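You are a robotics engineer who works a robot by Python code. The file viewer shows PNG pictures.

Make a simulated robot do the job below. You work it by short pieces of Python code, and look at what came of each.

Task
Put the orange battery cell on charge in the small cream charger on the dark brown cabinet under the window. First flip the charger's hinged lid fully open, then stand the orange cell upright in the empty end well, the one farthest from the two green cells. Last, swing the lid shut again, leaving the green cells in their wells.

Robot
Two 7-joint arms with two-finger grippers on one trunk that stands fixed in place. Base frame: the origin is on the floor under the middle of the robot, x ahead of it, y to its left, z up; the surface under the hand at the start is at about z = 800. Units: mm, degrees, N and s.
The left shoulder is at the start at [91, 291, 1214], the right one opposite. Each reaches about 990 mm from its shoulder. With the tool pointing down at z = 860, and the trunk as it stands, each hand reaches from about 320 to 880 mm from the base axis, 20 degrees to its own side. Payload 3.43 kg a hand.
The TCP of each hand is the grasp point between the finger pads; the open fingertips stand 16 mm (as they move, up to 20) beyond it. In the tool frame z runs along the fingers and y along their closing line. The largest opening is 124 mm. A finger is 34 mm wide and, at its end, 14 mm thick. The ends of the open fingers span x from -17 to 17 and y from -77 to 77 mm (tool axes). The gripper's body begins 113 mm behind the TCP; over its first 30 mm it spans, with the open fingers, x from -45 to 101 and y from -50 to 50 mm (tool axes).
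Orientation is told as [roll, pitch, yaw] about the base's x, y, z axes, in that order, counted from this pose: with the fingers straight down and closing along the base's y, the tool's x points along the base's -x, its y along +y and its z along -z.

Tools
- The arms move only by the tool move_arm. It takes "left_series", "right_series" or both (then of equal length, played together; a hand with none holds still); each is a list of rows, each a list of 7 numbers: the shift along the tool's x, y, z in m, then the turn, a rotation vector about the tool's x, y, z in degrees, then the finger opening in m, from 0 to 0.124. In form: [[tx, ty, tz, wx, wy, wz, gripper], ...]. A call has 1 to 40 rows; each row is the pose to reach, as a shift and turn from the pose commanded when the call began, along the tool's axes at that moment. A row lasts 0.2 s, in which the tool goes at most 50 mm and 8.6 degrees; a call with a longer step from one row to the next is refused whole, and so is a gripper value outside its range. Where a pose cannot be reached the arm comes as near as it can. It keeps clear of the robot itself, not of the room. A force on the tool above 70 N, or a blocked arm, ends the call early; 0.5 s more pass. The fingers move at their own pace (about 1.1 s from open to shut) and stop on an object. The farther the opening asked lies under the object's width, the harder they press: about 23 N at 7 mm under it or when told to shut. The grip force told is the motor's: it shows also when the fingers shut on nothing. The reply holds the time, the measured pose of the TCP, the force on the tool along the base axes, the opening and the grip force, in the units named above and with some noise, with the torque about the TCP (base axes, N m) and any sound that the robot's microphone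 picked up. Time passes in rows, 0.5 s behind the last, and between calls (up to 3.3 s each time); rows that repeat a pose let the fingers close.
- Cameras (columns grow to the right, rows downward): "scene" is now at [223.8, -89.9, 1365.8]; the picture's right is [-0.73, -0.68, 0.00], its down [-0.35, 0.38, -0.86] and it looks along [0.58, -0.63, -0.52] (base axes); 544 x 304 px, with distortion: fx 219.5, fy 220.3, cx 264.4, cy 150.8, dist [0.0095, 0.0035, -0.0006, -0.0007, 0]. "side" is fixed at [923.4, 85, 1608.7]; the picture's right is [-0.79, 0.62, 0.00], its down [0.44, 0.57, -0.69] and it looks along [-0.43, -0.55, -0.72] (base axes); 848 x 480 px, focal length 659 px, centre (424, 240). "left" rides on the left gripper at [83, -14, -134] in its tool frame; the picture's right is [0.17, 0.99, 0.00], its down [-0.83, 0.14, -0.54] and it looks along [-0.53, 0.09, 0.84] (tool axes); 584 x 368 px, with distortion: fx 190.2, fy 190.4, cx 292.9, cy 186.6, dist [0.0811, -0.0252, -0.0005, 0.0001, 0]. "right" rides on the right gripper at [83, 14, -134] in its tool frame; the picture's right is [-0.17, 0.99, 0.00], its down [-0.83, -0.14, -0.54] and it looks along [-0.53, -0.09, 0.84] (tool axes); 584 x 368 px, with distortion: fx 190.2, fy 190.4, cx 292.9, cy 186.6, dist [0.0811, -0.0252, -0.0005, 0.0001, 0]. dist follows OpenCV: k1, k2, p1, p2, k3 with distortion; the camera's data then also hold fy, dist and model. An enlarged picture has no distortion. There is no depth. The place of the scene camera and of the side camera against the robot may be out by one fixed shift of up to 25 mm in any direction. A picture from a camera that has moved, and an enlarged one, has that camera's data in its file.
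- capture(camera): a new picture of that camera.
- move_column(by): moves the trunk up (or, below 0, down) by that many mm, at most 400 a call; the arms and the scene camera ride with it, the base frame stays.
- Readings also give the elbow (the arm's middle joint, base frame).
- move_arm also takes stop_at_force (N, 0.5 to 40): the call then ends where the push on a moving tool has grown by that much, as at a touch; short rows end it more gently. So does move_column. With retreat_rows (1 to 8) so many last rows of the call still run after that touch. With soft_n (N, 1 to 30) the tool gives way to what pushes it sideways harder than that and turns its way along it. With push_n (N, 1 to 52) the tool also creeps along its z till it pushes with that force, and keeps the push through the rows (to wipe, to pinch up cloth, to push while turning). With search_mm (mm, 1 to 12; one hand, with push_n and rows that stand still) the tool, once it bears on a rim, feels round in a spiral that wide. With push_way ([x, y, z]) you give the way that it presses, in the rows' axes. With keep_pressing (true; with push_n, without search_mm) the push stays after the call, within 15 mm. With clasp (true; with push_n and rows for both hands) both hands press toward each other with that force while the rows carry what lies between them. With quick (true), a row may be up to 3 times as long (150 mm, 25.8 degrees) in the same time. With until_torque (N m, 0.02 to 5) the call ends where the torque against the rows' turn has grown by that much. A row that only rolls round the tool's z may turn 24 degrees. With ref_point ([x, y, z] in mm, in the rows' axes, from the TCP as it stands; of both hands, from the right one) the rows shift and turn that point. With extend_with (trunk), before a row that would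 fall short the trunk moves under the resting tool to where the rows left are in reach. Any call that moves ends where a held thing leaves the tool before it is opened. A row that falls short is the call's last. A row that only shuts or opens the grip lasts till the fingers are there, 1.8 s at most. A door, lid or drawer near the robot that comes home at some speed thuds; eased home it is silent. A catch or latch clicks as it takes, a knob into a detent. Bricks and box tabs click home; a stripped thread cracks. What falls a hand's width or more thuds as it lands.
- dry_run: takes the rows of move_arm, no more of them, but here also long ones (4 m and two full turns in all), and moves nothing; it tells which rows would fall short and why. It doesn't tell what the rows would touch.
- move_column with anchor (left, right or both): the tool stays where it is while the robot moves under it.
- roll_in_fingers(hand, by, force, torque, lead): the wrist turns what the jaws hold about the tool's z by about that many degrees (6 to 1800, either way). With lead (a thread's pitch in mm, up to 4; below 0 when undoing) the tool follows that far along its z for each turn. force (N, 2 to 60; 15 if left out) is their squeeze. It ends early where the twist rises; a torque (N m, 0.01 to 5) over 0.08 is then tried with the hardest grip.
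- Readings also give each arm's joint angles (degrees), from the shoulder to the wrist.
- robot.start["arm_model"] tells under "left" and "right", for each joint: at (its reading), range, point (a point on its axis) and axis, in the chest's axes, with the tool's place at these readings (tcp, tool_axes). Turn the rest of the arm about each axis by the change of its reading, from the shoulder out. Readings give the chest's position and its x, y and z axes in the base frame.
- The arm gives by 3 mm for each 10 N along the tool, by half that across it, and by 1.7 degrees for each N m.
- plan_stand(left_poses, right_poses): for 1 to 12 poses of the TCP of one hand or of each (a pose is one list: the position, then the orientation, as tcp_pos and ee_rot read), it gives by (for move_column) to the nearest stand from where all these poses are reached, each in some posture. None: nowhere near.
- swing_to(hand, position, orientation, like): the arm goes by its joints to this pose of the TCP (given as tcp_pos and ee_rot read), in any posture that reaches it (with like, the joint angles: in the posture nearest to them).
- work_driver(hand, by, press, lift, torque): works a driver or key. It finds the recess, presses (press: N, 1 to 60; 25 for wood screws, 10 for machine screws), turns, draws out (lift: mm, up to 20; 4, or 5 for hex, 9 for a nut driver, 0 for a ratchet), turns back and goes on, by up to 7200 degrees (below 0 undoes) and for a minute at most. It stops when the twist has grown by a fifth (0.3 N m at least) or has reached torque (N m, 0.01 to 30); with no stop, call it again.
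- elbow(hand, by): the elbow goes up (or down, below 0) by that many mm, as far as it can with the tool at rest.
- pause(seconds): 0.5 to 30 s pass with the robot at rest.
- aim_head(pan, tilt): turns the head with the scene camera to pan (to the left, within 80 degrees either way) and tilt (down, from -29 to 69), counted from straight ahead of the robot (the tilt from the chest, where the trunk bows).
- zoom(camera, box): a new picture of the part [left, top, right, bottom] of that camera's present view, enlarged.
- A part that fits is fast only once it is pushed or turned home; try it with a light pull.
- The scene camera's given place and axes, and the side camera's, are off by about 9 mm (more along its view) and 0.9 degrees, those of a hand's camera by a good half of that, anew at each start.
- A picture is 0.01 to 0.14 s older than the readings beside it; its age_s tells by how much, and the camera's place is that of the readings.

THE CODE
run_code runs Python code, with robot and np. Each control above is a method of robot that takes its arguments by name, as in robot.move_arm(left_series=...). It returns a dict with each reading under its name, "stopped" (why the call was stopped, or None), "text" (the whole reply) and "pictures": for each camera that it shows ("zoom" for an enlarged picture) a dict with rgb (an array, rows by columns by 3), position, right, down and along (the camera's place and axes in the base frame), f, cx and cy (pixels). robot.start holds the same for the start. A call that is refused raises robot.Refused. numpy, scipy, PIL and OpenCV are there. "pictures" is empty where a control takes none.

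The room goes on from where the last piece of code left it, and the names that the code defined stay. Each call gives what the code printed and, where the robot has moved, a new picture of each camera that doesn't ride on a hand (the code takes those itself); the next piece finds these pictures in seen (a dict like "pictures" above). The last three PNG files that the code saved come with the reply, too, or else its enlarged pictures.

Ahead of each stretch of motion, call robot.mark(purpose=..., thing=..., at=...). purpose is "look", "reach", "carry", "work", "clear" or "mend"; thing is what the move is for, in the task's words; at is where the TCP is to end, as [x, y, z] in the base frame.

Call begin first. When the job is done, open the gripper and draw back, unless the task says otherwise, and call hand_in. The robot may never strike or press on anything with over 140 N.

Request:
begin()

```text
The code runs in /workdir/runs/start0.
time: 0.0
left_tcp_pos: [512.9, -15.9, 1076.0]
left_ee_rot: [0.1, 0.0, -0.1]
left_ft_force: [0.7, -0.4, 0.3]
left_wrist_torque: [0.0, 0.01, 0.03]
left_width: 124.0
left_gripper_force: 0.0
left_joint angles: [166.1, -2.9, -115.5, 94.0, -58.5, 41.5, -171.3]
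left_elbow: [380.6, 242.6, 1465.6]
right_tcp_pos: [466.4, -534.1, 1047.7]
right_ee_rot: [0.0, 0.0, -0.1]
right_ft_force: [0.5, -0.2, -0.8]
right_wrist_torque: [0.01, 0.02, 0.02]
right_width: 124.0
right_gripper_force: 0.0
right_joint angles: [14.6, 125.9, 14.9, 110.6, -70.7, 29.2, 126.2]
right_elbow: [190.3, -598.8, 1424.5]
trunk travel left (down, up): [-368.0, 223.0]
chest position: [74.4, -0.3, 1223.4]
chest axes: [[0.8432, -0.0002, -0.5375], [0.0002, 1.0, 0.0], [0.5375, -0.0001, 0.8432]]
head pan, tilt: [-47.2, 31.1]
at 0 s; pictures: scene, side
```

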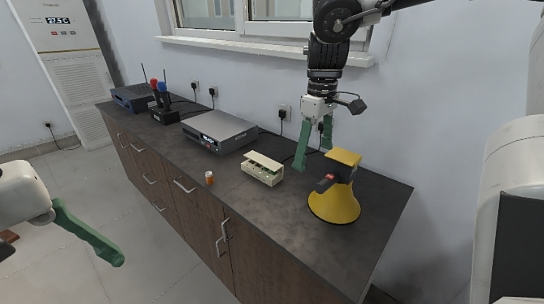

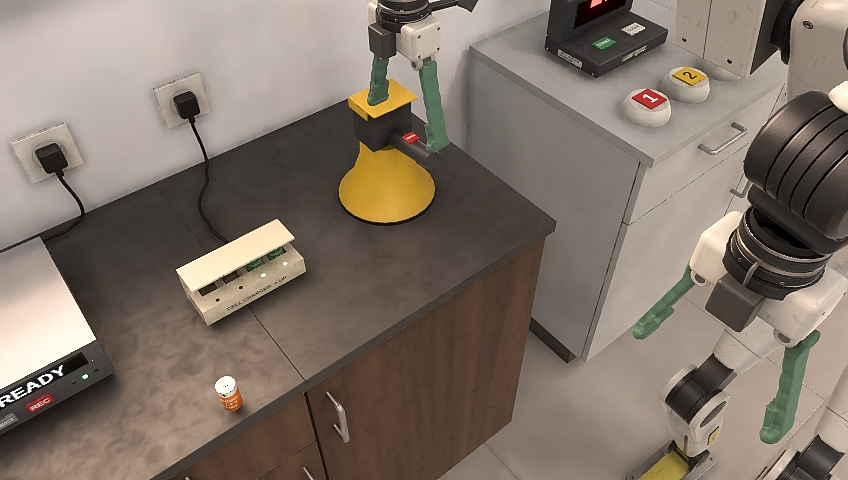

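```python
from PIL import Image
import cv2
print(robot.start.keys())
for k,v in robot.start['pictures'].items():
    print(k,{a:b for a,b in v.items() if a!='rgb'})
print(robot.start['arm_model'])
z1=robot.zoom(camera='side',box=[160,200,320,340])
z2=robot.zoom(camera='scene',box=[195,135,295,200])
z3=robot.zoom(camera='side',box=[190,360,270,430])
print(z1['text'])
for z in (z1,z2,z3):
    print({a:b for a,b in z['pictures']['zoom'].items() if a!='rgb'}, z['pictures']['zoom']['rgb'].shape)
```

```text
dict_keys(['stopped', 'text', 'time', 'left_tcp_pos', 'left_ee_rot', 'left_ft_force', 'left_wrist_torque', 'left_width', 'left_gripper_force', 'left_joint angles', 'left_elbow', 'right_tcp_pos', 'right_ee_rot', 'right_ft_force', 'right_wrist_torque', 'right_width', 'right_gripper_force', 'right_joint angles', 'right_elbow', 'trunk travel left (down, up)', 'chest position', 'chest axes', 'head pan, tilt', 'pictures', 'arm_model'])
scene {'position': array([ 223.8,  -89.9, 1365.8]), 'right': array([-0.7343, -0.6788,  0.    ]), 'down': array([-0.3507,  0.3794, -0.8562]), 'along': array([ 0.5812, -0.6287, -0.5167]), 'f': 219.5, 'cx': 264.4, 'cy': 150.8, 'fy': 220.3, 'dist': array([ 0.0095,  0.0035, -0.0006, -0.0007,  0.    ]), 'model': 'radial', 'age_s': 0.032}
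right {'position': array([ 382. , -520.2, 1182.3]), 'right': array([0.1661, 0.9861, 0.    ]), 'down': array([ 0.831 , -0.1399,  0.5384]), 'along': array([ 0.5309, -0.0894, -0.8427]), 'f': 190.2, 'cx': 292.9, 'cy': 186.6, 'fy': 190.4, 'dist': array([ 0.0811, -0.0252, -0.0005,  0.0001,  0.    ]), 'model': 'radial', 'age_s': 0.018}
left {'position': array([ 429.2,  -29.1, 1210.3]), 'right': array([-1.656e-01,  9.862e-01,  5.000e-04]), 'down': array([0.8306, 0.1393, 0.5393]), 'along': array([ 0.5318,  0.0897, -0.8422]), 'f': 190.2, 'cx': 292.9, 'cy': 186.6, 'fy': 190.4, 'dist': array([ 0.0811, -0.0252, -0.0005,  0.0001,  0.    ]), 'model': 'radial', 'age_s': 0.02}
side {'position': array([ 923.4,   85. , 1608.7]), 'right': array([-0.7869,  0.6171,  0.    ]), 'down': array([ 0.4444,  0.5666, -0.6939]), 'along': array([-0.4282, -0.546 , -0.7201]), 'f': 659.4, 'cx': 424.0, 'cy': 240.0, 'age_s': 0.016}
{'left': {'at': [166.09, -2.92, -115.54, 94.01, -58.52, 41.52, -171.27], 'range': [[-66.0, 170.0], [-23.0, 147.0], [-147.0, 147.0], [2.0, 144.0], [-84.0, 84.0], [-115.0, 115.0], [-172.0, 172.0]], 'point': [[20.0, 216.0, 0.0], [20.0, 291.0, 0.0], [47.7, 285.1, 111.9], [125.4, 242.4, 368.3], [241.2, -7.4, 339.7], [317.8, -15.4, 317.3], [347.4, -15.4, 270.9]], 'axis': [[0.0, -1.0, 0.0], [-0.9707, 0.0, 0.2403], [-0.24, 0.051, -0.9694], [0.8811, 0.4306, -0.1955], [-0.2679, 0.1138, -0.9567], [0.1278, 0.9884, 0.0818], [-0.5373, -0.0004, 0.8434]], 'slides': [False, False, False, False, False, False, False], 'tcp': [449.5, -15.3, 110.7], 'tool_axes': [[-0.8434, 0.0, -0.5373], [-0.0002, 1.0, 0.0003], [0.5373, 0.0004, -0.8434]]}, 'right': {'at': [14.64, 125.93, 14.93, 110.63, -70.69, 29.22, 126.19], 'range': [[-66.0, 170.0], [-23.0, 147.0], [-147.0, 147.0], [2.0, 144.0], [-84.0, 84.0], [-115.0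, 115.0], [-172.0, 172.0]], 'point': [[20.0, -216.1, 0.0], [20.0, -291.0, 0.0], [2.9, -384.4, 65.5], [-8.8, -597.7, 232.8], [238.1, -503.0, 314.7], [295.3, -534.6, 268.0], [324.8, -534.6, 221.7]], 'axis': [[0.0, -1.0, 0.0], [-0.9675, 0.0, -0.2528], [-0.1483, -0.8097, 0.5678], [-0.447, 0.567, 0.6918], [0.172, -0.7045, 0.6886], [0.6806, 0.5903, 0.4339], [0.5375, 0.0001, -0.8432]], 'slides': [False, False, False, False, False, False, False], 'tcp': [427.0, -534.6, 61.4], 'tool_axes': [[-0.8432, 0.0002, -0.5375], [0.0001, 1.0, 0.0002], [0.5375, 0.0001, -0.8432]]}}
3.43 times; it has an f, cx and cy of its own
{'position': array([ 923.4,   85. , 1608.7]), 'right': array([-0.7869,  0.6171,  0.    ]), 'down': array([ 0.4444,  0.5666, -0.6939]), 'along': array([-0.4282, -0.546 , -0.7201]), 'f': 2260.8, 'cx': 1054.9, 'cy': 137.1, 'age_s': 0.016} (480, 848, 3)
{'position': array([ 223.8,  -89.9, 1365.8]), 'right': array([-0.7343, -0.6788,  0.    ]), 'down': array([-0.3507,  0.3794, -0.8562]), 'along': array([ 0.5812, -0.6287, -0.5167]), 'f': 1040.3, 'cx': 363.6, 'cy': 74.7, 'age_s': 0.032} (307, 544, 3)
{'position': array([ 923.4,   85. , 1608.7]), 'right': array([-0.7869,  0.6171,  0.    ]), 'down': array([ 0.4444,  0.5666, -0.6939]), 'along': array([-0.4282, -0.546 , -0.7201]), 'f': 4521.6, 'cx': 1754.3, 'cy': -822.9, 'age_s': 0.016} (480, 848, 3)
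at 0 s; pictures: 002_zoom.png, 003_zoom.png, 004_zoom.png
```

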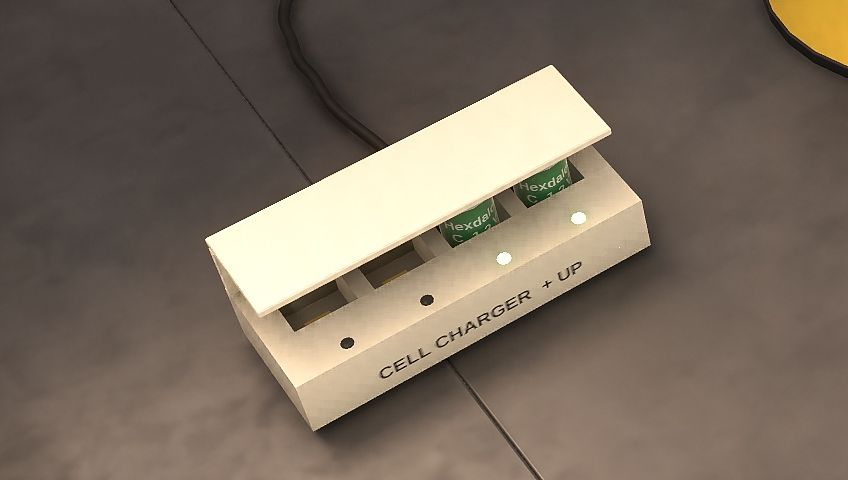

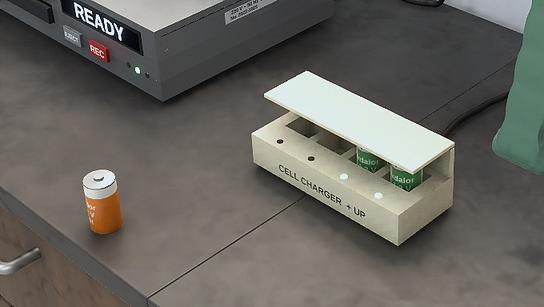

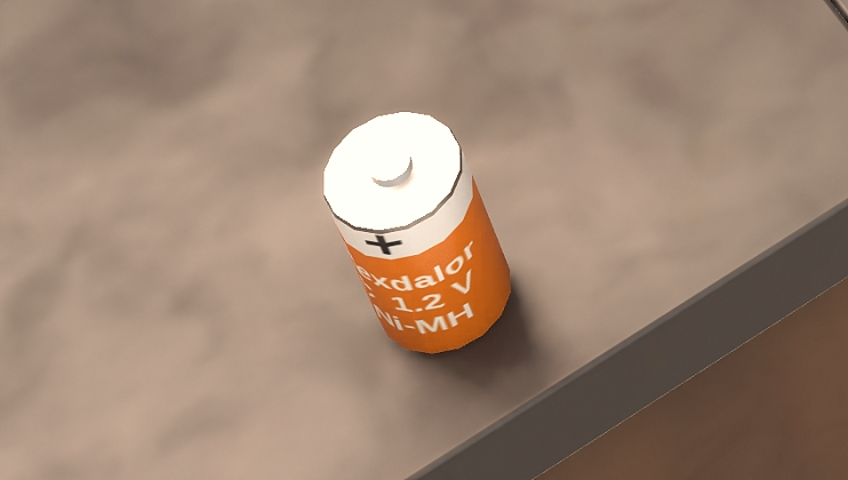

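```python
Z1=z1['pictures']['zoom'];Z2=z2['pictures']['zoom'];Z3=z3['pictures']['zoom']
r=robot.capture(camera='right'); R0=r['pictures']['right']
Image.fromarray(R0['rgb']).resize((1168,736),Image.LANCZOS).save('r0.png')
l=robot.capture(camera='left'); L0=l['pictures']['left']
Image.fromarray(L0['rgb']).resize((1168,736),Image.LANCZOS).save('l0.png')
```

```text
at 0 s; pictures: r0.png, l0.png
```

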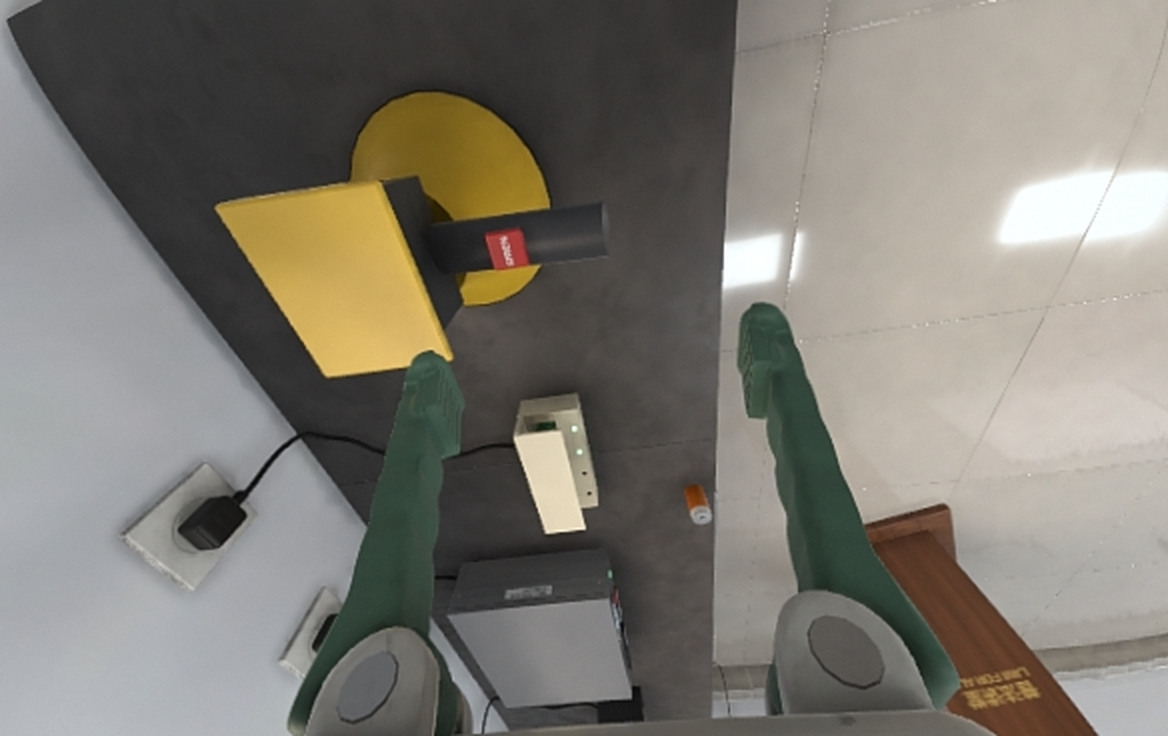

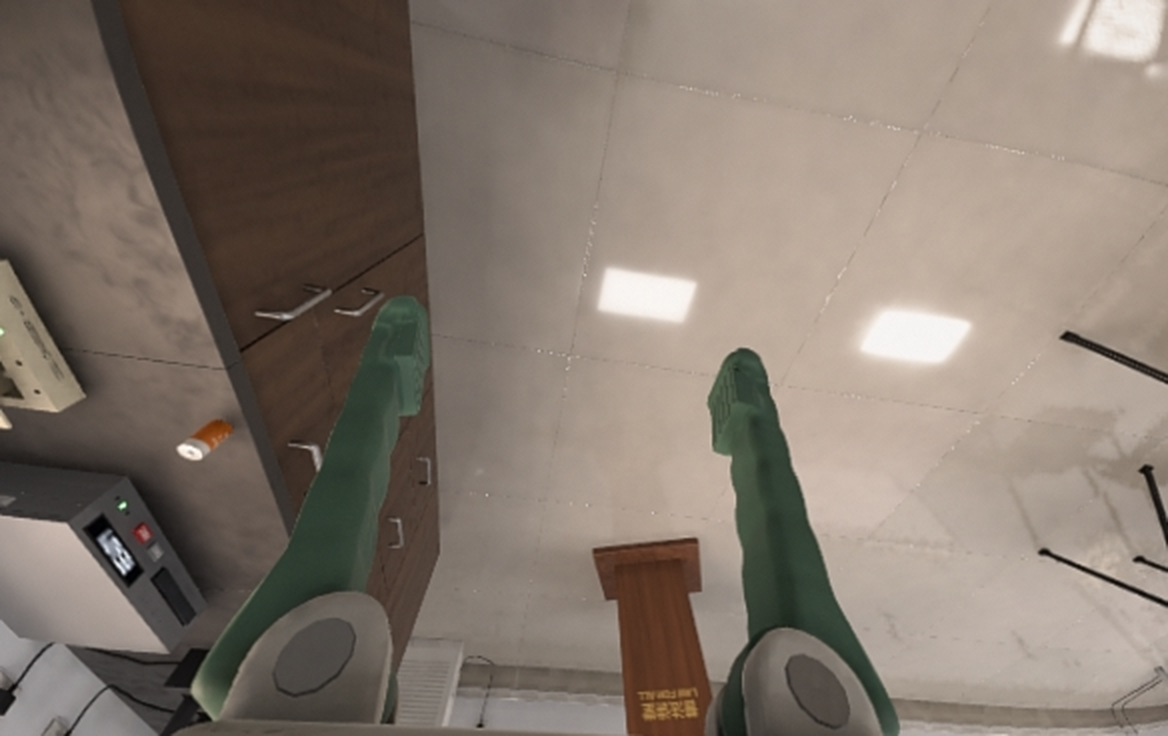

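```python
Z4=robot.zoom(camera='right',box=[235,185,365,275])['pictures']['zoom']
Z5=robot.zoom(camera='left',box=[0,120,140,240])['pictures']['zoom']
Z6=robot.zoom(camera='scene',box=[232,145,292,190])['pictures']['zoom']
def big(Z,name,s=2):
    im=Image.fromarray(Z['rgb']); im.resize((im.width*s,im.height*s),Image.LANCZOS).save(name)
big(Z4,'z4.png');big(Z5,'z5.png');big(Z6,'z6.png')
for z in (Z4,Z5,Z6): print({a:b for a,b in z.items() if a!='rgb'}, z['rgb'].shape)
```

```text
{'position': array([ 382. , -520.2, 1182.3]), 'right': array([0.1661, 0.9861, 0.    ]), 'down': array([ 0.831 , -0.1399,  0.5384]), 'along': array([ 0.5309, -0.0894, -0.8427]), 'f': 798.9, 'cx': 262.9, 'cy': 6.6, 'age_s': 0.018} (372, 584, 3)
{'position': array([ 429.2,  -29.1, 1210.3]), 'right': array([-1.656e-01,  9.862e-01,  5.000e-04]), 'down': array([0.8306, 0.1393, 0.5393]), 'along': array([ 0.5318,  0.0897, -0.8422]), 'f': 616.2, 'cx': 978.7, 'cy': 206.1, 'age_s': 0.02} (372, 584, 3)
{'position': array([ 223.8,  -89.9, 1365.8]), 'right': array([-0.7343, -0.6788,  0.    ]), 'down': array([-0.3507,  0.3794, -0.8562]), 'along': array([ 0.5812, -0.6287, -0.5167]), 'f': 1504.2, 'cx': 288.2, 'cy': 39.3, 'age_s': 0.032} (307, 544, 3)
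at 0 s; pictures: z4.png, z5.png, z6.png
```

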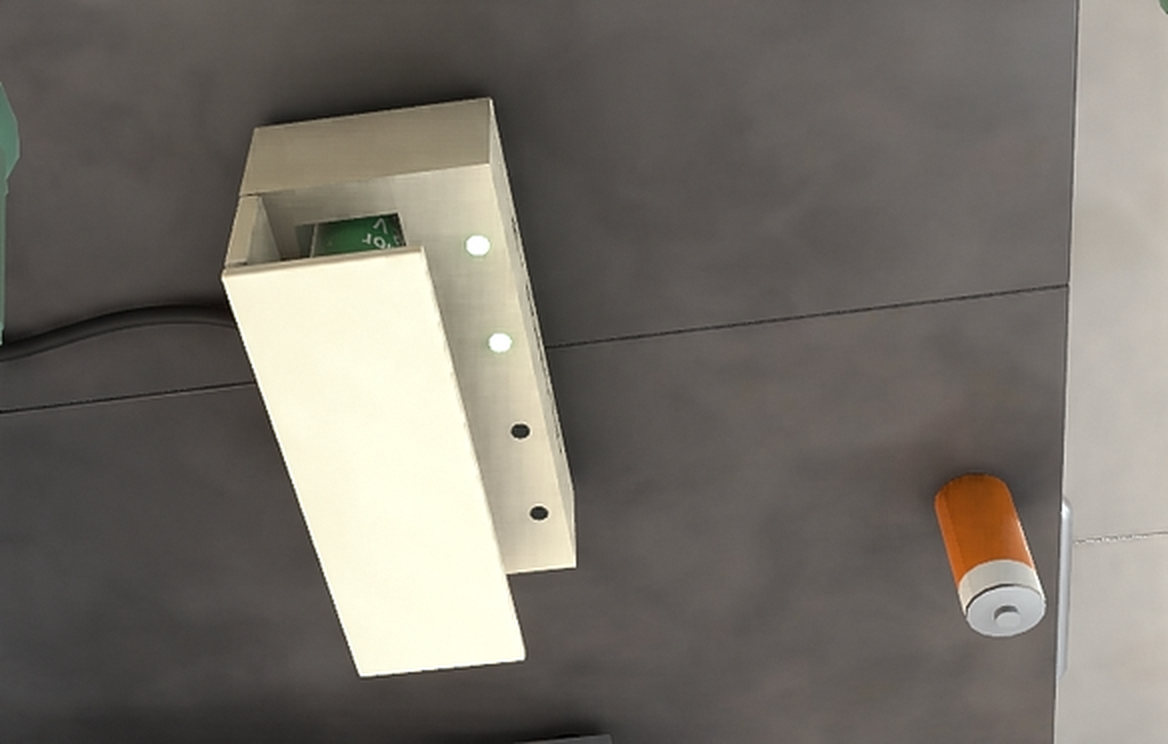

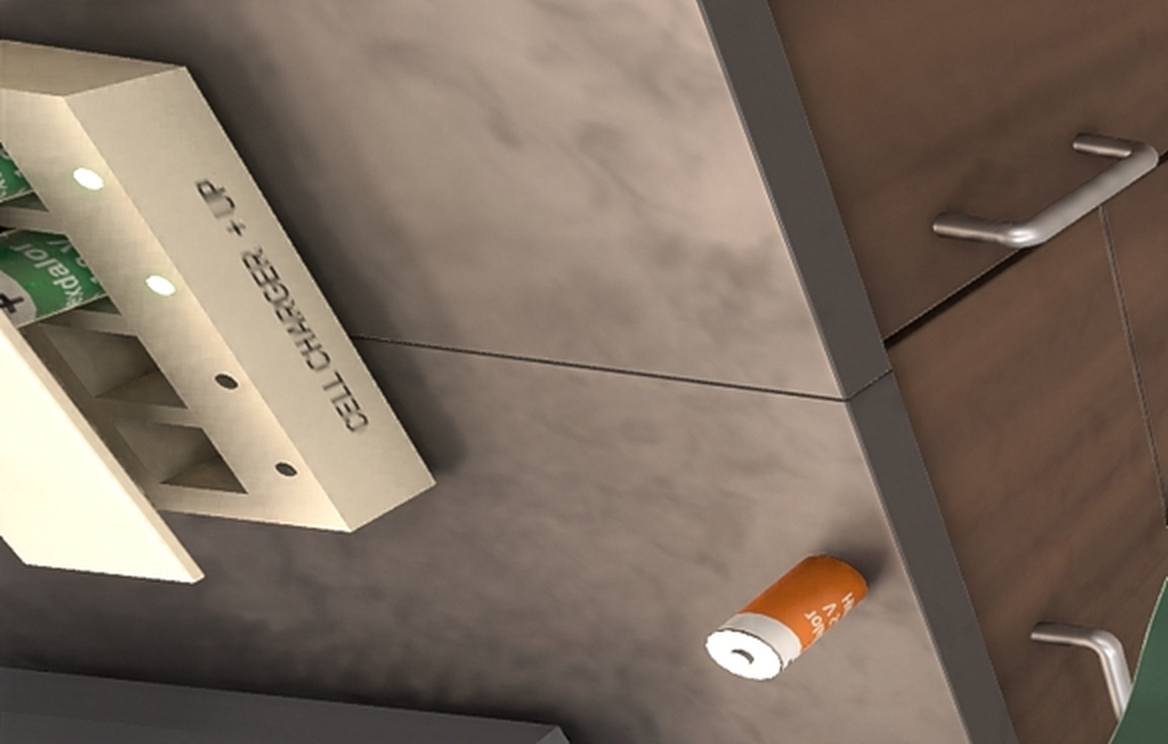

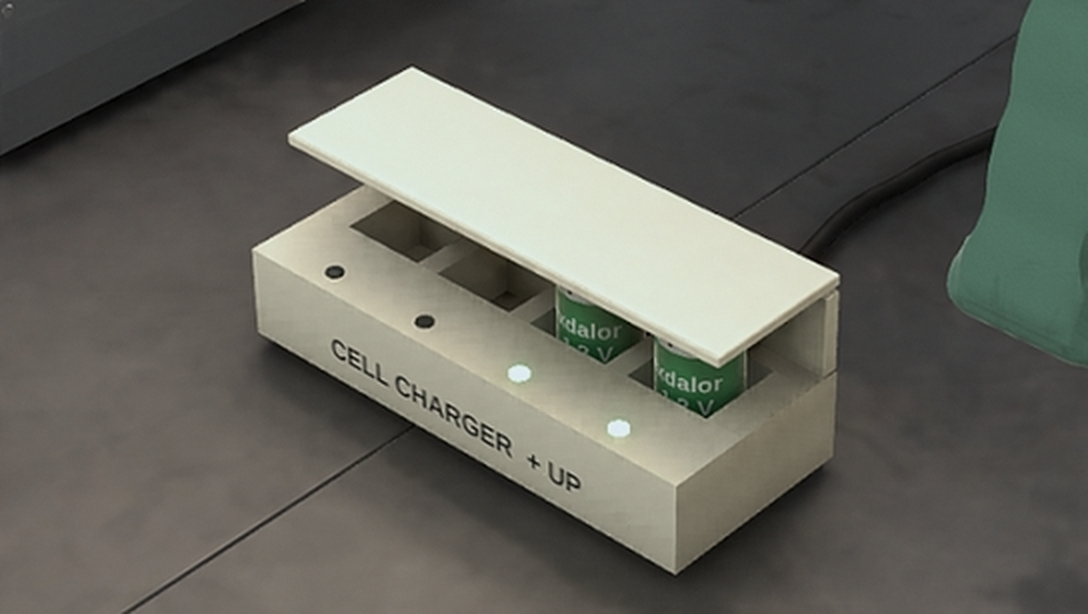

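```python
from scipy.optimize import least_squares
from scipy.spatial.transform import Rotation as Rot
def camR(Z): return np.array([Z['right'],Z['down'],Z['along']])
def proj(Z,P,dp=np.zeros(3),dr=np.zeros(3)):
    R=camR(Z); q=R@(np.array(P,float)-Z['position'])-dp
    q=Rot.from_rotvec(np.radians(dr)).apply(q)
    return np.array([Z['f']*q[0]/q[2]+Z['cx'],Z['f']*q[1]/q[2]+Z['cy']])
def ray(Z,u,v):
    d=camR(Z).T@np.array([(u-Z['cx'])/Z['f'],(v-Z['cy'])/Z['f'],1]); return Z['position'],d/np.linalg.norm(d)
obs=[]
def add(cam,Z,s,d):
    for k,(u,v) in d.items(): obs.append((cam,Z,k,np.array([u/s,v/s])))
add('side',Z1,1,dict(lAK=(205.5,239),lBK=(553,65),lBF=(611,129),lAF=(258,312),tAF=(296,387),bAF=(314,431),tBF=(642,200),bBF=(651,244),L1=(347.5,343),L2=(427,300),L3=(504,258.5),L4=(578.5,218)))
add('side',Z3,1,dict(nub=(391,165)))
add('right',Z4,2,dict(lBK=(222,275),lBF=(421,252),lAF=(525,659),lAK=(360,677),tBF=(490,162),bBF=(491,97),bBK=(255,128),tBK=(239,196),tAF=(576,567),L4=(477.5,245),L3=(499.5,342.5),L2=(520,431),L1=(539,513),nub=(1008,617)))
add('left',Z5,2,dict(tBF=(64,97),bBF=(186,67),bAF=(436,483),tAF=(351,531),L4=(88,179),L3=(160,285),L2=(226,381),L1=(286,469),lAF=(195,583),lAK=(25,565),nub=(740,659)))
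add('scene',Z6,2,dict(lAK=(412,67),lAF=(288,135),lBF=(720,360),lBK=(840,275),tAF=(252,249),bAF=(258,333),tBF=(677,485),bBF=(675,575),bBK=(833,456),tBK=(836,371),L1=(335,271.5),L2=(424.5,321.5),L3=(519,373),L4=(618.5,428.5)))
add('scene',Z2,1,dict(nub=(99,177)))
names=sorted(set(o[2] for o in obs))
def tri(rs):
    A=np.zeros((3,3));b=np.zeros(3)
    for p,d in rs:
        M=np.eye(3)-np.outer(d,d);A+=M;b+=M@p
    return np.linalg.solve(A,b)
P0={n:tri([ray(o[1],*o[3]) for o in obs if o[2]==n]) for n in names}
cams=['side','scene','right','left']
sig={'side':(12,0.6),'scene':(12,0.6),'right':(3,0.35),'left':(3,0.35)}
def res(x):
    P={n:x[3*i:3*i+3] for i,n in enumerate(names)}; c=x[3*len(names):].reshape(-1,6); r=[]
    for cam,Z,k,uv in obs:
        j=cams.index(cam); r+=list((proj(Z,P[k],c[j,:3],c[j,3:])-uv)/0.8)
    for j,cam in enumerate(cams): r+=list(c[j,:3]/sig[cam][0])+list(c[j,3:]/sig[cam][1])
    return np.array(r)
x0=np.concatenate([P0[n] for n in names]+[np.zeros(24)])
s=least_squares(res,x0)
for i,n in enumerate(names): print(n,P0[n].round(1),s.x[3*i:3*i+3].round(1))
print(s.x[-24:].reshape(4,6).round(2), np.sqrt(np.mean(s.fun**2)))
```

```text
L1 [ 784.3 -585.9  844.1] [ 786.  -583.3  840.2]
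L2 [ 746.1 -585.7  844.5] [ 748.1 -583.2  840.3]
L3 [ 708.1 -585.5  845.2] [ 710.3 -583.   840.6]
L4 [ 670.  -585.2  845.6] [ 672.3 -582.8  840.7]
bAF [ 813.1 -579.2  812.8] [ 813.7 -575.3  808.9]
bBF [ 641.7 -576.8  814.9] [ 644.3 -574.6  809.4]
bBK [ 629.  -636.7  831.2] [ 644.1 -644.4  809.8]
lAF [ 812.4 -595.2  876.6] [ 813.6 -592.5  873. ]
lAK [ 812.7 -647.8  876.8] [ 813.6 -644.7  873.3]
lBF [ 641.1 -594.1  879.6] [ 644.5 -591.7  873. ]
lBK [ 641.3 -646.1  879.7] [ 644.3 -643.8  873.3]
nub [ 842.3 -441.2  856.6] [ 844.2 -438.8  853.2]
tAF [ 812.2 -577.9  843.7] [ 813.8 -575.3  840. ]
tBF [ 641.7 -576.8  845.6] [ 644.3 -574.4  840.3]
tBK [ 629.3 -636.7  860.6] [ 644.9 -644.7  839.8]
[[ -3.45   0.79   6.69   0.45  -0.21  -0.59]
 [-10.19  10.17   9.99  -0.11  -0.3   -0.46]
 [ -0.95   0.44  -1.42   0.05  -0.09   0.29]
 [  0.93  -0.06   0.24  -0.21  -0.24   0.04]] 0.37443637300890936
at 0 s; pictures: none, as the robot has not moved
```

```python
CORR={c:s.x[-24:].reshape(4,6)[j] for j,c in enumerate(cams)}
PT={n:s.x[3*i:3*i+3] for i,n in enumerate(names)}
Z7=robot.zoom(camera='side',box=[620,250,848,460])['pictures']['zoom']
Z8=robot.zoom(camera='scene',box=[275,85,375,180])['pictures']['zoom']
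Z9=robot.zoom(camera='right',box=[250,192,300,226])['pictures']['zoom']
big(Z7,'z7.png');big(Z8,'z8.png');big(Z9,'z9.png')
for poses in ([[844,-439,845,0,0,-90]],[[786,-612,860,0,0,-90],[786,-612,930,0,0,-90],[844,-439,845,0,0,-90]],[[760,-610,920,-50,0,0],[760,-680,980,-50,0,0]]):
    print(robot.plan_stand(right_poses=poses)['text'])
```

```text
by: None
by: None
by: -100.0
at 0 s; pictures: scene, side, z7.png, z8.png, z9.png
```

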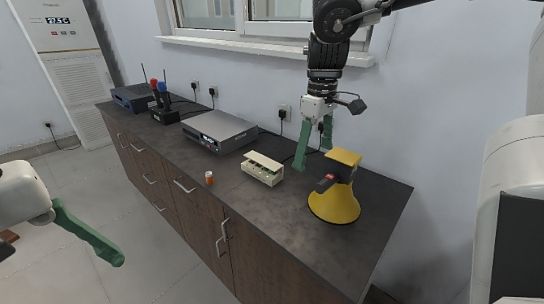

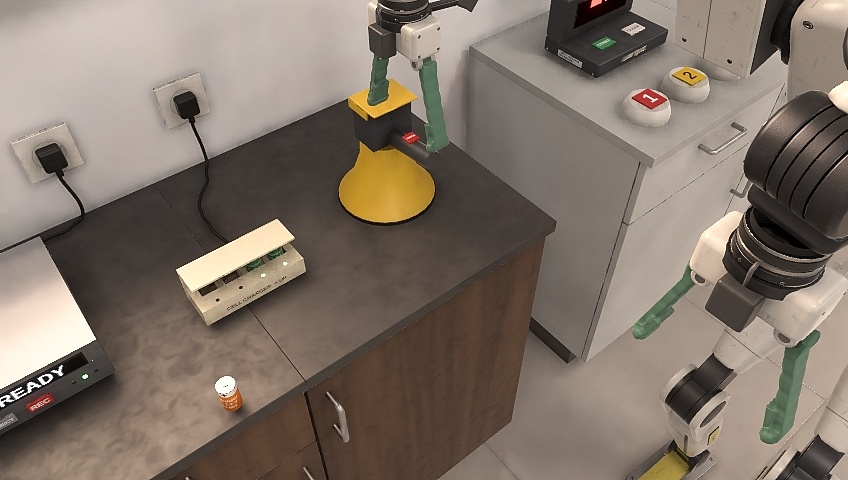

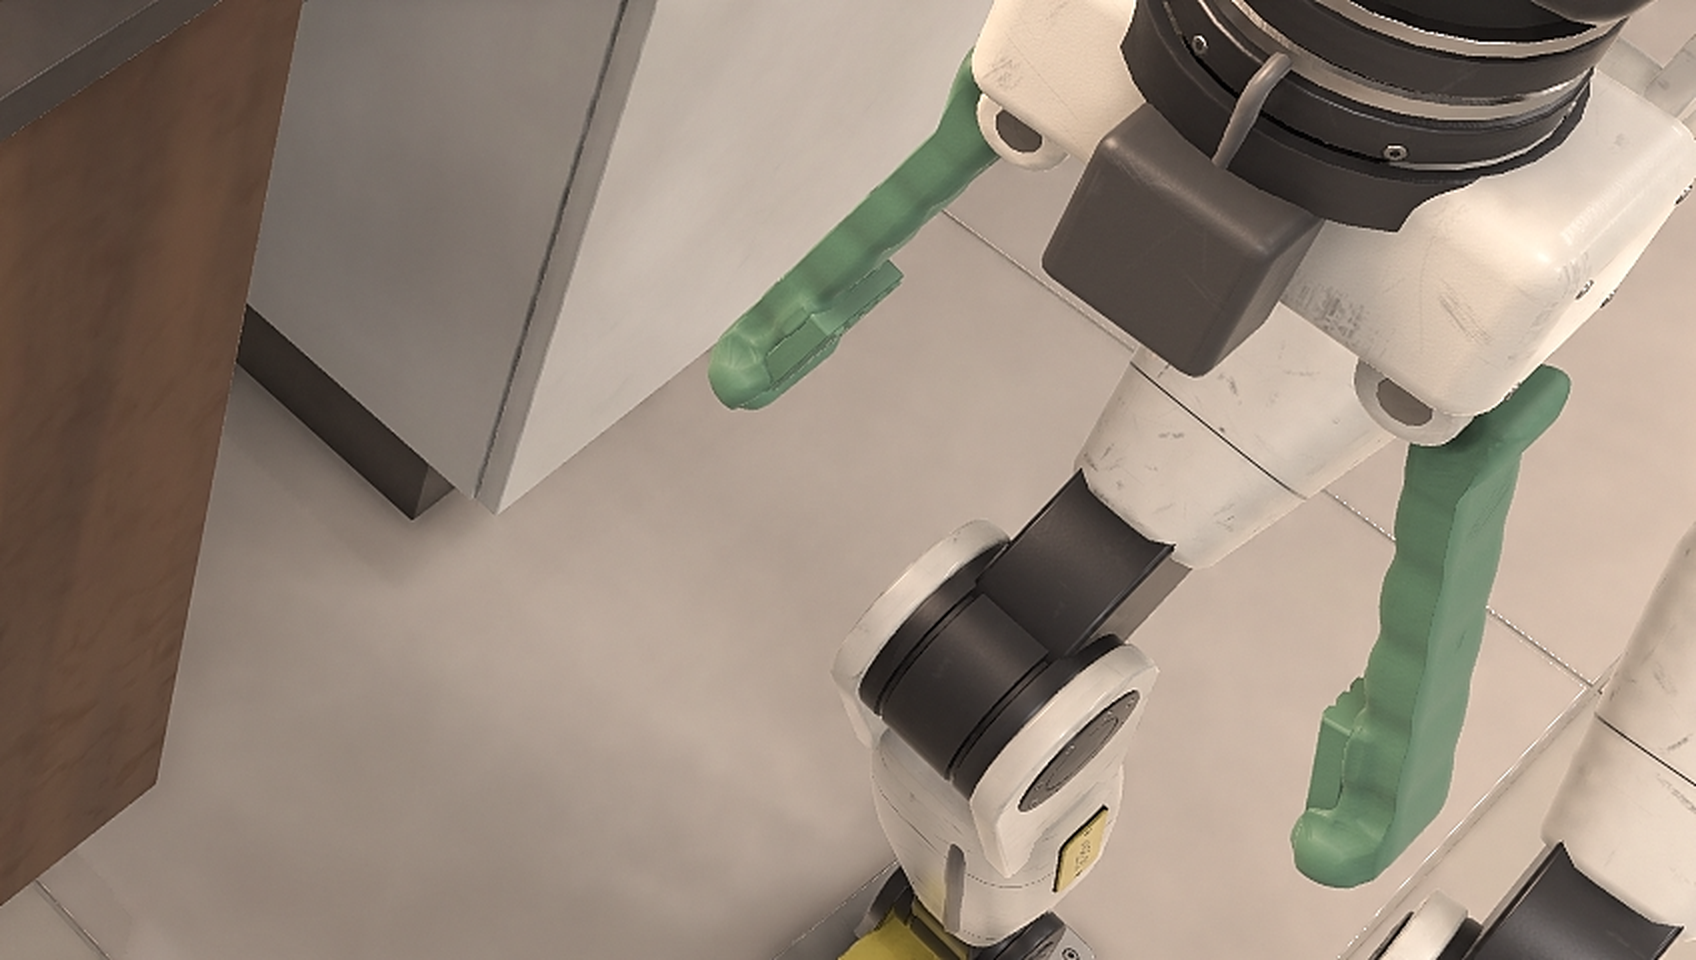

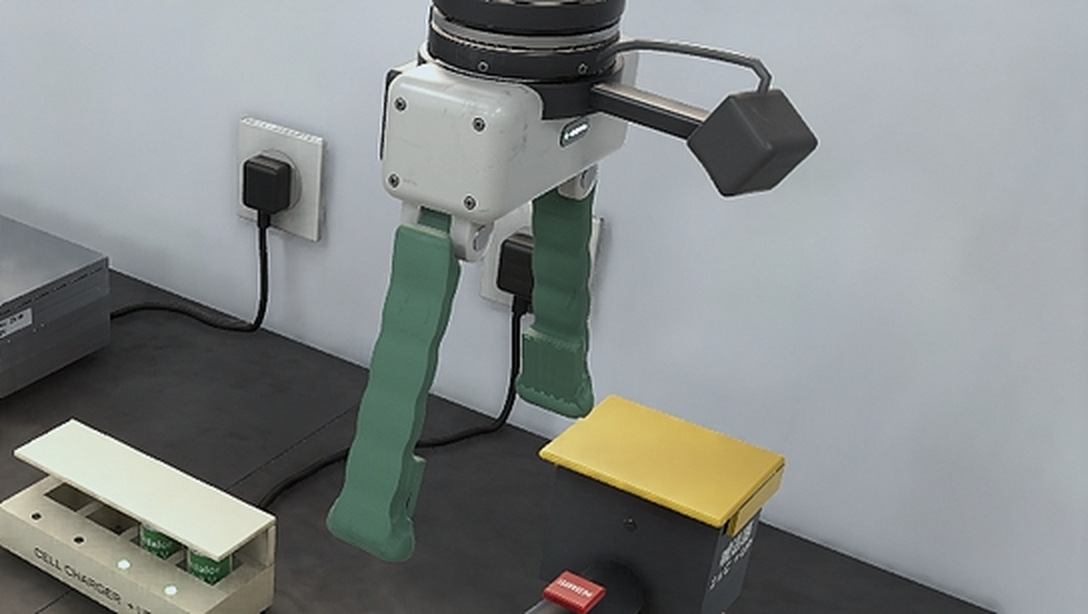

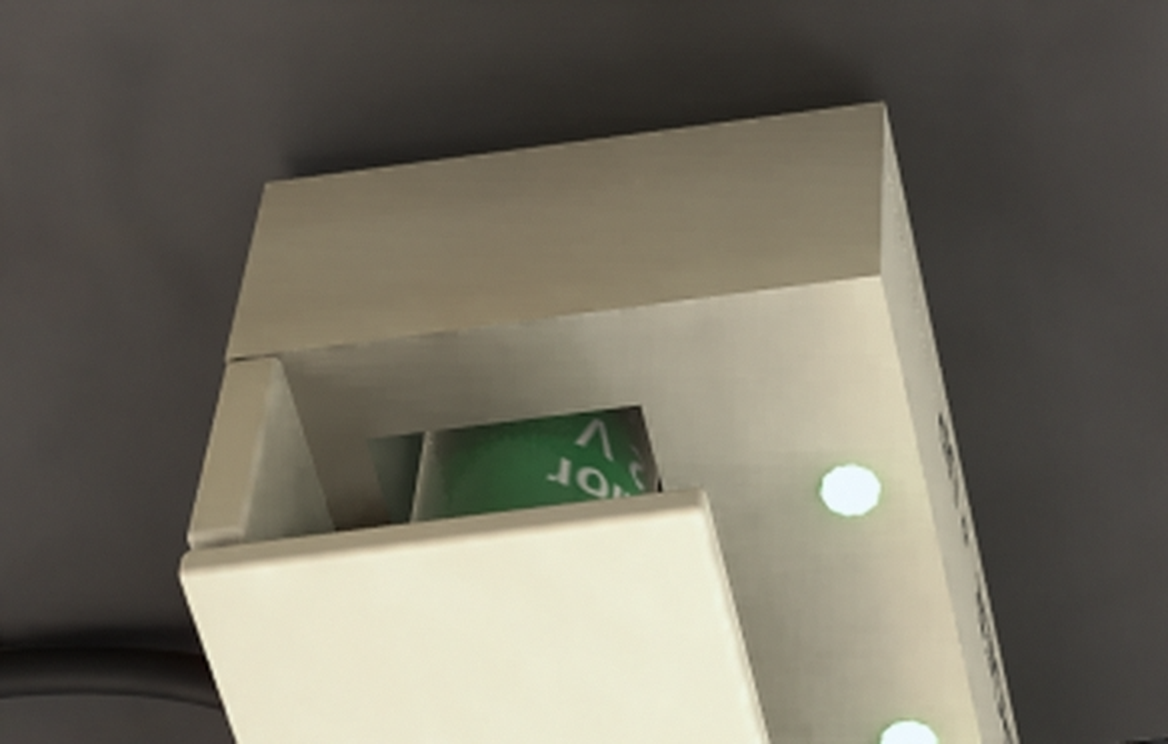

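```python
def cray(cam,Z,u,v):
    c=CORR[cam]; R=camR(Z)
    d=Rot.from_rotvec(np.radians(c[3:])).inv().apply(np.array([(u-Z['cx'])/Z['f'],(v-Z['cy'])/Z['f'],1]))
    d=R.T@d
    return Z['position']+R.T@c[:3], d/np.linalg.norm(d)
def onz(r,z): p,d=r; return p+d*(z-p[2])/d[2]
print('well4 right cam',[onz(cray('right',Z9,u/2,v/2),840.2).round(1) for u,v in [(642,405),(366,437),(278,357),(228,360),(881,275)]])
print('well1 scene',[onz(cray('scene',Z6,u/2,v/2),840.2).round(1) for u,v in [(350,226),(418,264),(437,274),(508,313),(628,375),(706,417),(772,373)]])
print('well1 side',[onz(cray('side',Z1,u,v),840.2).round(1) for u,v in [(294,332),(356,299),(375,289),(435,257)]])
print('well1 left',[onz(cray('left',Z5,u/2,v/2),840.2).round(1) for u,v in [(248,493),(201,427),(188,408),(136,335)]])
S0=robot.start['pictures']['side']; C0=robot.start['pictures']['scene']
def und(Z,u,v):
    K=np.array([[Z['f'],0,Z['cx']],[0,Z.get('fy',Z['f']),Z['cy']],[0,0,1]])
    p=cv2.undistortPoints(np.array([[[u,v]]],float),K,np.array(Z.get('dist',np.zeros(5))))[0,0]
    return p[0]*Z['f']+Z['cx'],p[1]*Z['f']+Z['cy']
def tr2(a,b): return tri([cray('side',S0,*a),cray('right',R0,*und(R0,b[0]/2,b[1]/2))]).round(0)
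print('megaphone top corners',tr2((348,97),(327,377)),tr2((370,117),(452,358)),tr2((416,96),(382,181)),'handle end',tr2((428,156),(605,228)))
print('table seam front',tri([cray('side',S0,305,381),cray('left',Z5,848/2,400/2),cray('right',Z4,1068/2,286/2),cray('scene',Z2,147,296)]).round(1))
print('wall',onz(cray('side',S0,158,186),800),'table corner',onz(cray('side',S0,556,222),800))
print('recorder',tr2((97,340),(611,597)),tr2((40,237),(447,614)))
AM=robot.start['arm_model']
def chest(rd): return np.array(rd['chest position']),np.array(rd['chest axes']).T
def fk(q,side='right',allp=False):
    m=AM[side]; R=np.eye(3); t=np.zeros(3); pts=[]
    for i in range(7):
        p=np.array(m['point'][i]); a=np.array(m['axis'][i]); a=a/np.linalg.norm(a)
        pts.append(R@p+t)
        Ri=Rot.from_rotvec(a*np.radians(q[i]-m['at'][i])).as_matrix()
        t=t+R@(p-Ri@p); R=R@Ri
    P=R@np.array(m['tcp'])+t; T=R@np.array(m['tool_axes']).T
    return (P,T,pts) if allp else (P,T)
cp,cR=chest(robot.start)
P,T,pts=fk(AM['right']['at'],allp=True); print(cp+cR@P,(cR@T).round(3),[ (cp+cR@p).round(0) for p in pts])
```

```text
well4 right cam [array([ 657.7, -602.4,  840.2]), array([ 657.3, -632.4,  840.2]), array([ 645.2, -638.9,  840.2]), array([ 644.7, -644.2,  840.2]), array([ 644.6, -574.4,  840.2])]
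well1 scene [array([ 800.5, -603.5,  840.2]), array([ 770.6, -602.8,  840.2]), array([ 762.7, -602.9,  840.2]), array([ 733.2, -602.5,  840.2]), array([ 687.1, -603.3,  840.2]), array([ 658.1, -603.2,  840.2]), array([ 657.3, -631.3,  840.2])]
well1 side [array([ 801.3, -603.2,  840.2]), array([ 772.1, -603.1,  840.2]), array([ 763. , -603.1,  840.2]), array([ 733.7, -603.1,  840.2])]
well1 left [array([ 800. , -602.7,  840.2]), array([ 770.6, -602.9,  840.2]), array([ 762.4, -602.7,  840.2]), array([ 732.7, -602.8,  840.2])]
megaphone top corners [ 473. -677. 1008.] [ 475. -612. 1006.] [ 390. -607. 1011.] handle end [ 432. -522.  967.]
table seam front [ 750.1 -407.8  804. ]
wall [ 743.07630004 -928.54239084  800.        ] table corner [ 246.67609031 -407.99153333  800.        ]
recorder [ 948. -578.  889.] [ 948. -820.  889.]
[ 467.34198 -534.99154 1045.65998] [[-1.  0.  0.]
 [ 0.  1.  0.]
 [ 0.  0. -1.]] [array([  91., -216., 1213.]), array([  91., -291., 1213.]), array([ 112., -385., 1277.]), array([ 192., -598., 1424.]), array([ 444., -503., 1361.]), array([ 467., -535., 1291.]), array([ 467., -535., 1236.])]
at 0 s; pictures: none, as the robot has not moved
```

```python
T0=np.diag([-1.,1,-1])
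def rpy2T(r): return Rot.from_euler('xyz',r,degrees=True).as_matrix()@T0
def T2rpy(T): return Rot.from_matrix(T@T0.T).as_euler('xyz',degrees=True)
def ori(az,tilt,spin=0):
    # fingers lean by tilt toward azimuth az; spin=0: closing level, camera below/behind
    return Rot.from_euler('z',az,degrees=True).as_matrix()@Rot.from_euler('y',-tilt,degrees=True).as_matrix()@T0@Rot.from_euler('z',spin,degrees=True).as_matrix()
print(ori(-90,45).round(2),T2rpy(ori(-90,45)))
import time
t0=time.time()
for az in (-90,-75,-60,-30):
    row=[]
    for tilt in (10,20,30,40,50,60,75):
        o=[]
        for spin in (0,180):
            T=ori(az,tilt,spin)
            r=robot.plan_stand(right_poses=[[786,-618,860]+list(T2rpy(T)),[786,-618,900]+list(T2rpy(T))])
            o.append(r.get('by'))
        row.append((tilt,o))
    print(az,row,round(time.time()-t0))
```

```text
[[-0.    1.    0.  ]
 [ 0.71  0.   -0.71]
 [-0.71  0.   -0.71]] [-6.36110936e-15 -4.50000000e+01 -9.00000000e+01]
-90 [(10, [None, None]), (20, [-300.0, -300.0]), (30, [-300.0, -300.0]), (40, [-200.0, -200.0]), (50, [-100.0, -100.0]), (60, [-200.0, -200.0]), (75, [-300.0, -300.0])] 3
-75 [(10, [None, None]), (20, [-200.0, -200.0]), (30, [-200.0, -200.0]), (40, [-200.0, -200.0]), (50, [-200.0, -200.0]), (60, [-300.0, -300.0]), (75, [-300.0, -300.0])] 5
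-60 [(10, [-200.0, -200.0]), (20, [-200.0, -200.0]), (30, [-200.0, -200.0]), (40, [-300.0, -300.0]), (50, [-200.0, -200.0]), (60, [-200.0, -200.0]), (75, [-200.0, -200.0])] 8
-30 [(10, [-200.0, -200.0]), (20, [-200.0, -200.0]), (30, [-200.0, -200.0]), (40, [-100.0, -100.0]), (50, [-100.0, -100.0]), (60, [-100.0, -100.0]), (75, [-100.0, -100.0])] 10
at 0 s; pictures: scene, side
```

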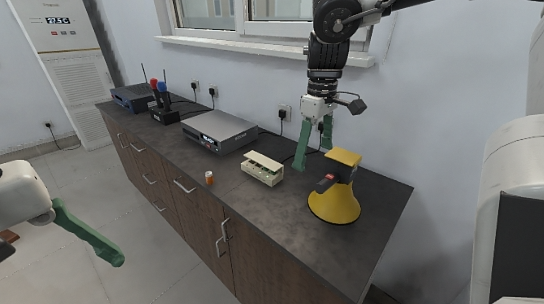

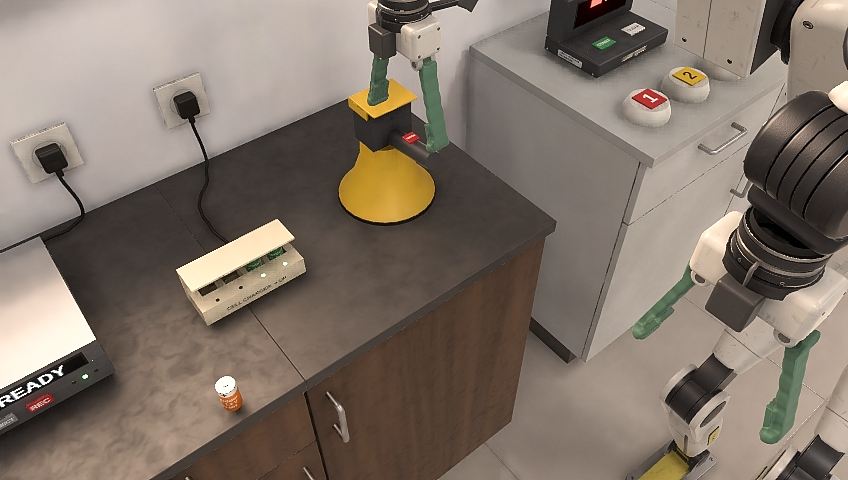

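```python
t0=time.time()
for z in (1000,860,700):
    out=[];last='x'
    for x in range(760,920,8):
        b=robot.plan_stand(right_poses=[[x,-291,z,0,0,0]]).get('by')
        if b!=last: out.append((x,b)); last=b
    print(z,out,round(time.time()-t0))
for az in (-75,-60,-45,-30):
    print(az,[(tilt,[robot.plan_stand(right_poses=[[844,-439,845]+list(T2rpy(ori(az,tilt,sp))),[844,-439,900]+list(T2rpy(ori(az,tilt,sp)))]).get('by') for sp in (0,180)]) for tilt in (20,30,40,50)])
def rows_from(P0_,T0_,way):
    out=[]
    for P,T,g in way:
        out.append(list(T0_.T@(np.array(P,float)-P0_)/1000)+list(np.degrees(Rot.from_matrix(T0_.T@T).as_rotvec()))+[g/1000])
    return [[float(a) for a in r] for r in out]
Pc=np.array(robot.start['right_tcp_pos']);Tc=rpy2T(robot.start['right_ee_rot'])
print(robot.dry_run(right_series=rows_from(Pc,Tc,[([786,-618,860],ori(-80,35),60)]))['text'])
```

```text
1000 [(760, -100.0), (768, 0.0), (776, None), (792, -100.0), (808, None)] 6
860 [(760, -200.0), (800, -100.0), (808, None), (816, -200.0), (840, None)] 11
700 [(760, -300.0), (848, None), (856, -300.0), (880, None)] 15
-75 [(20, [-300.0, -300.0]), (30, [-200.0, None]), (40, [-100.0, -100.0]), (50, [-100.0, -100.0])]
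-60 [(20, [-300.0, -300.0]), (30, [-200.0, -200.0]), (40, [-200.0, -200.0]), (50, [-200.0, -200.0])]
-45 [(20, [-200.0, -200.0]), (30, [-200.0, -200.0]), (40, [-200.0, -200.0]), (50, [-200.0, -200.0])]
-30 [(20, [-200.0, -200.0]), (30, [-200.0, -200.0]), (40, [-200.0, -200.0]), (50, [-100.0, -100.0])]
right hand would fall short: row 1 (row 1: joint 1, 2 at its end (1 is at the shoulder); short by 45.0 mm and 10.0 degrees; another posture of the arm reaches the last pose; with extend_with the robot looks for a place from which the rows are in reach)
at 0 s; pictures: scene, side
```

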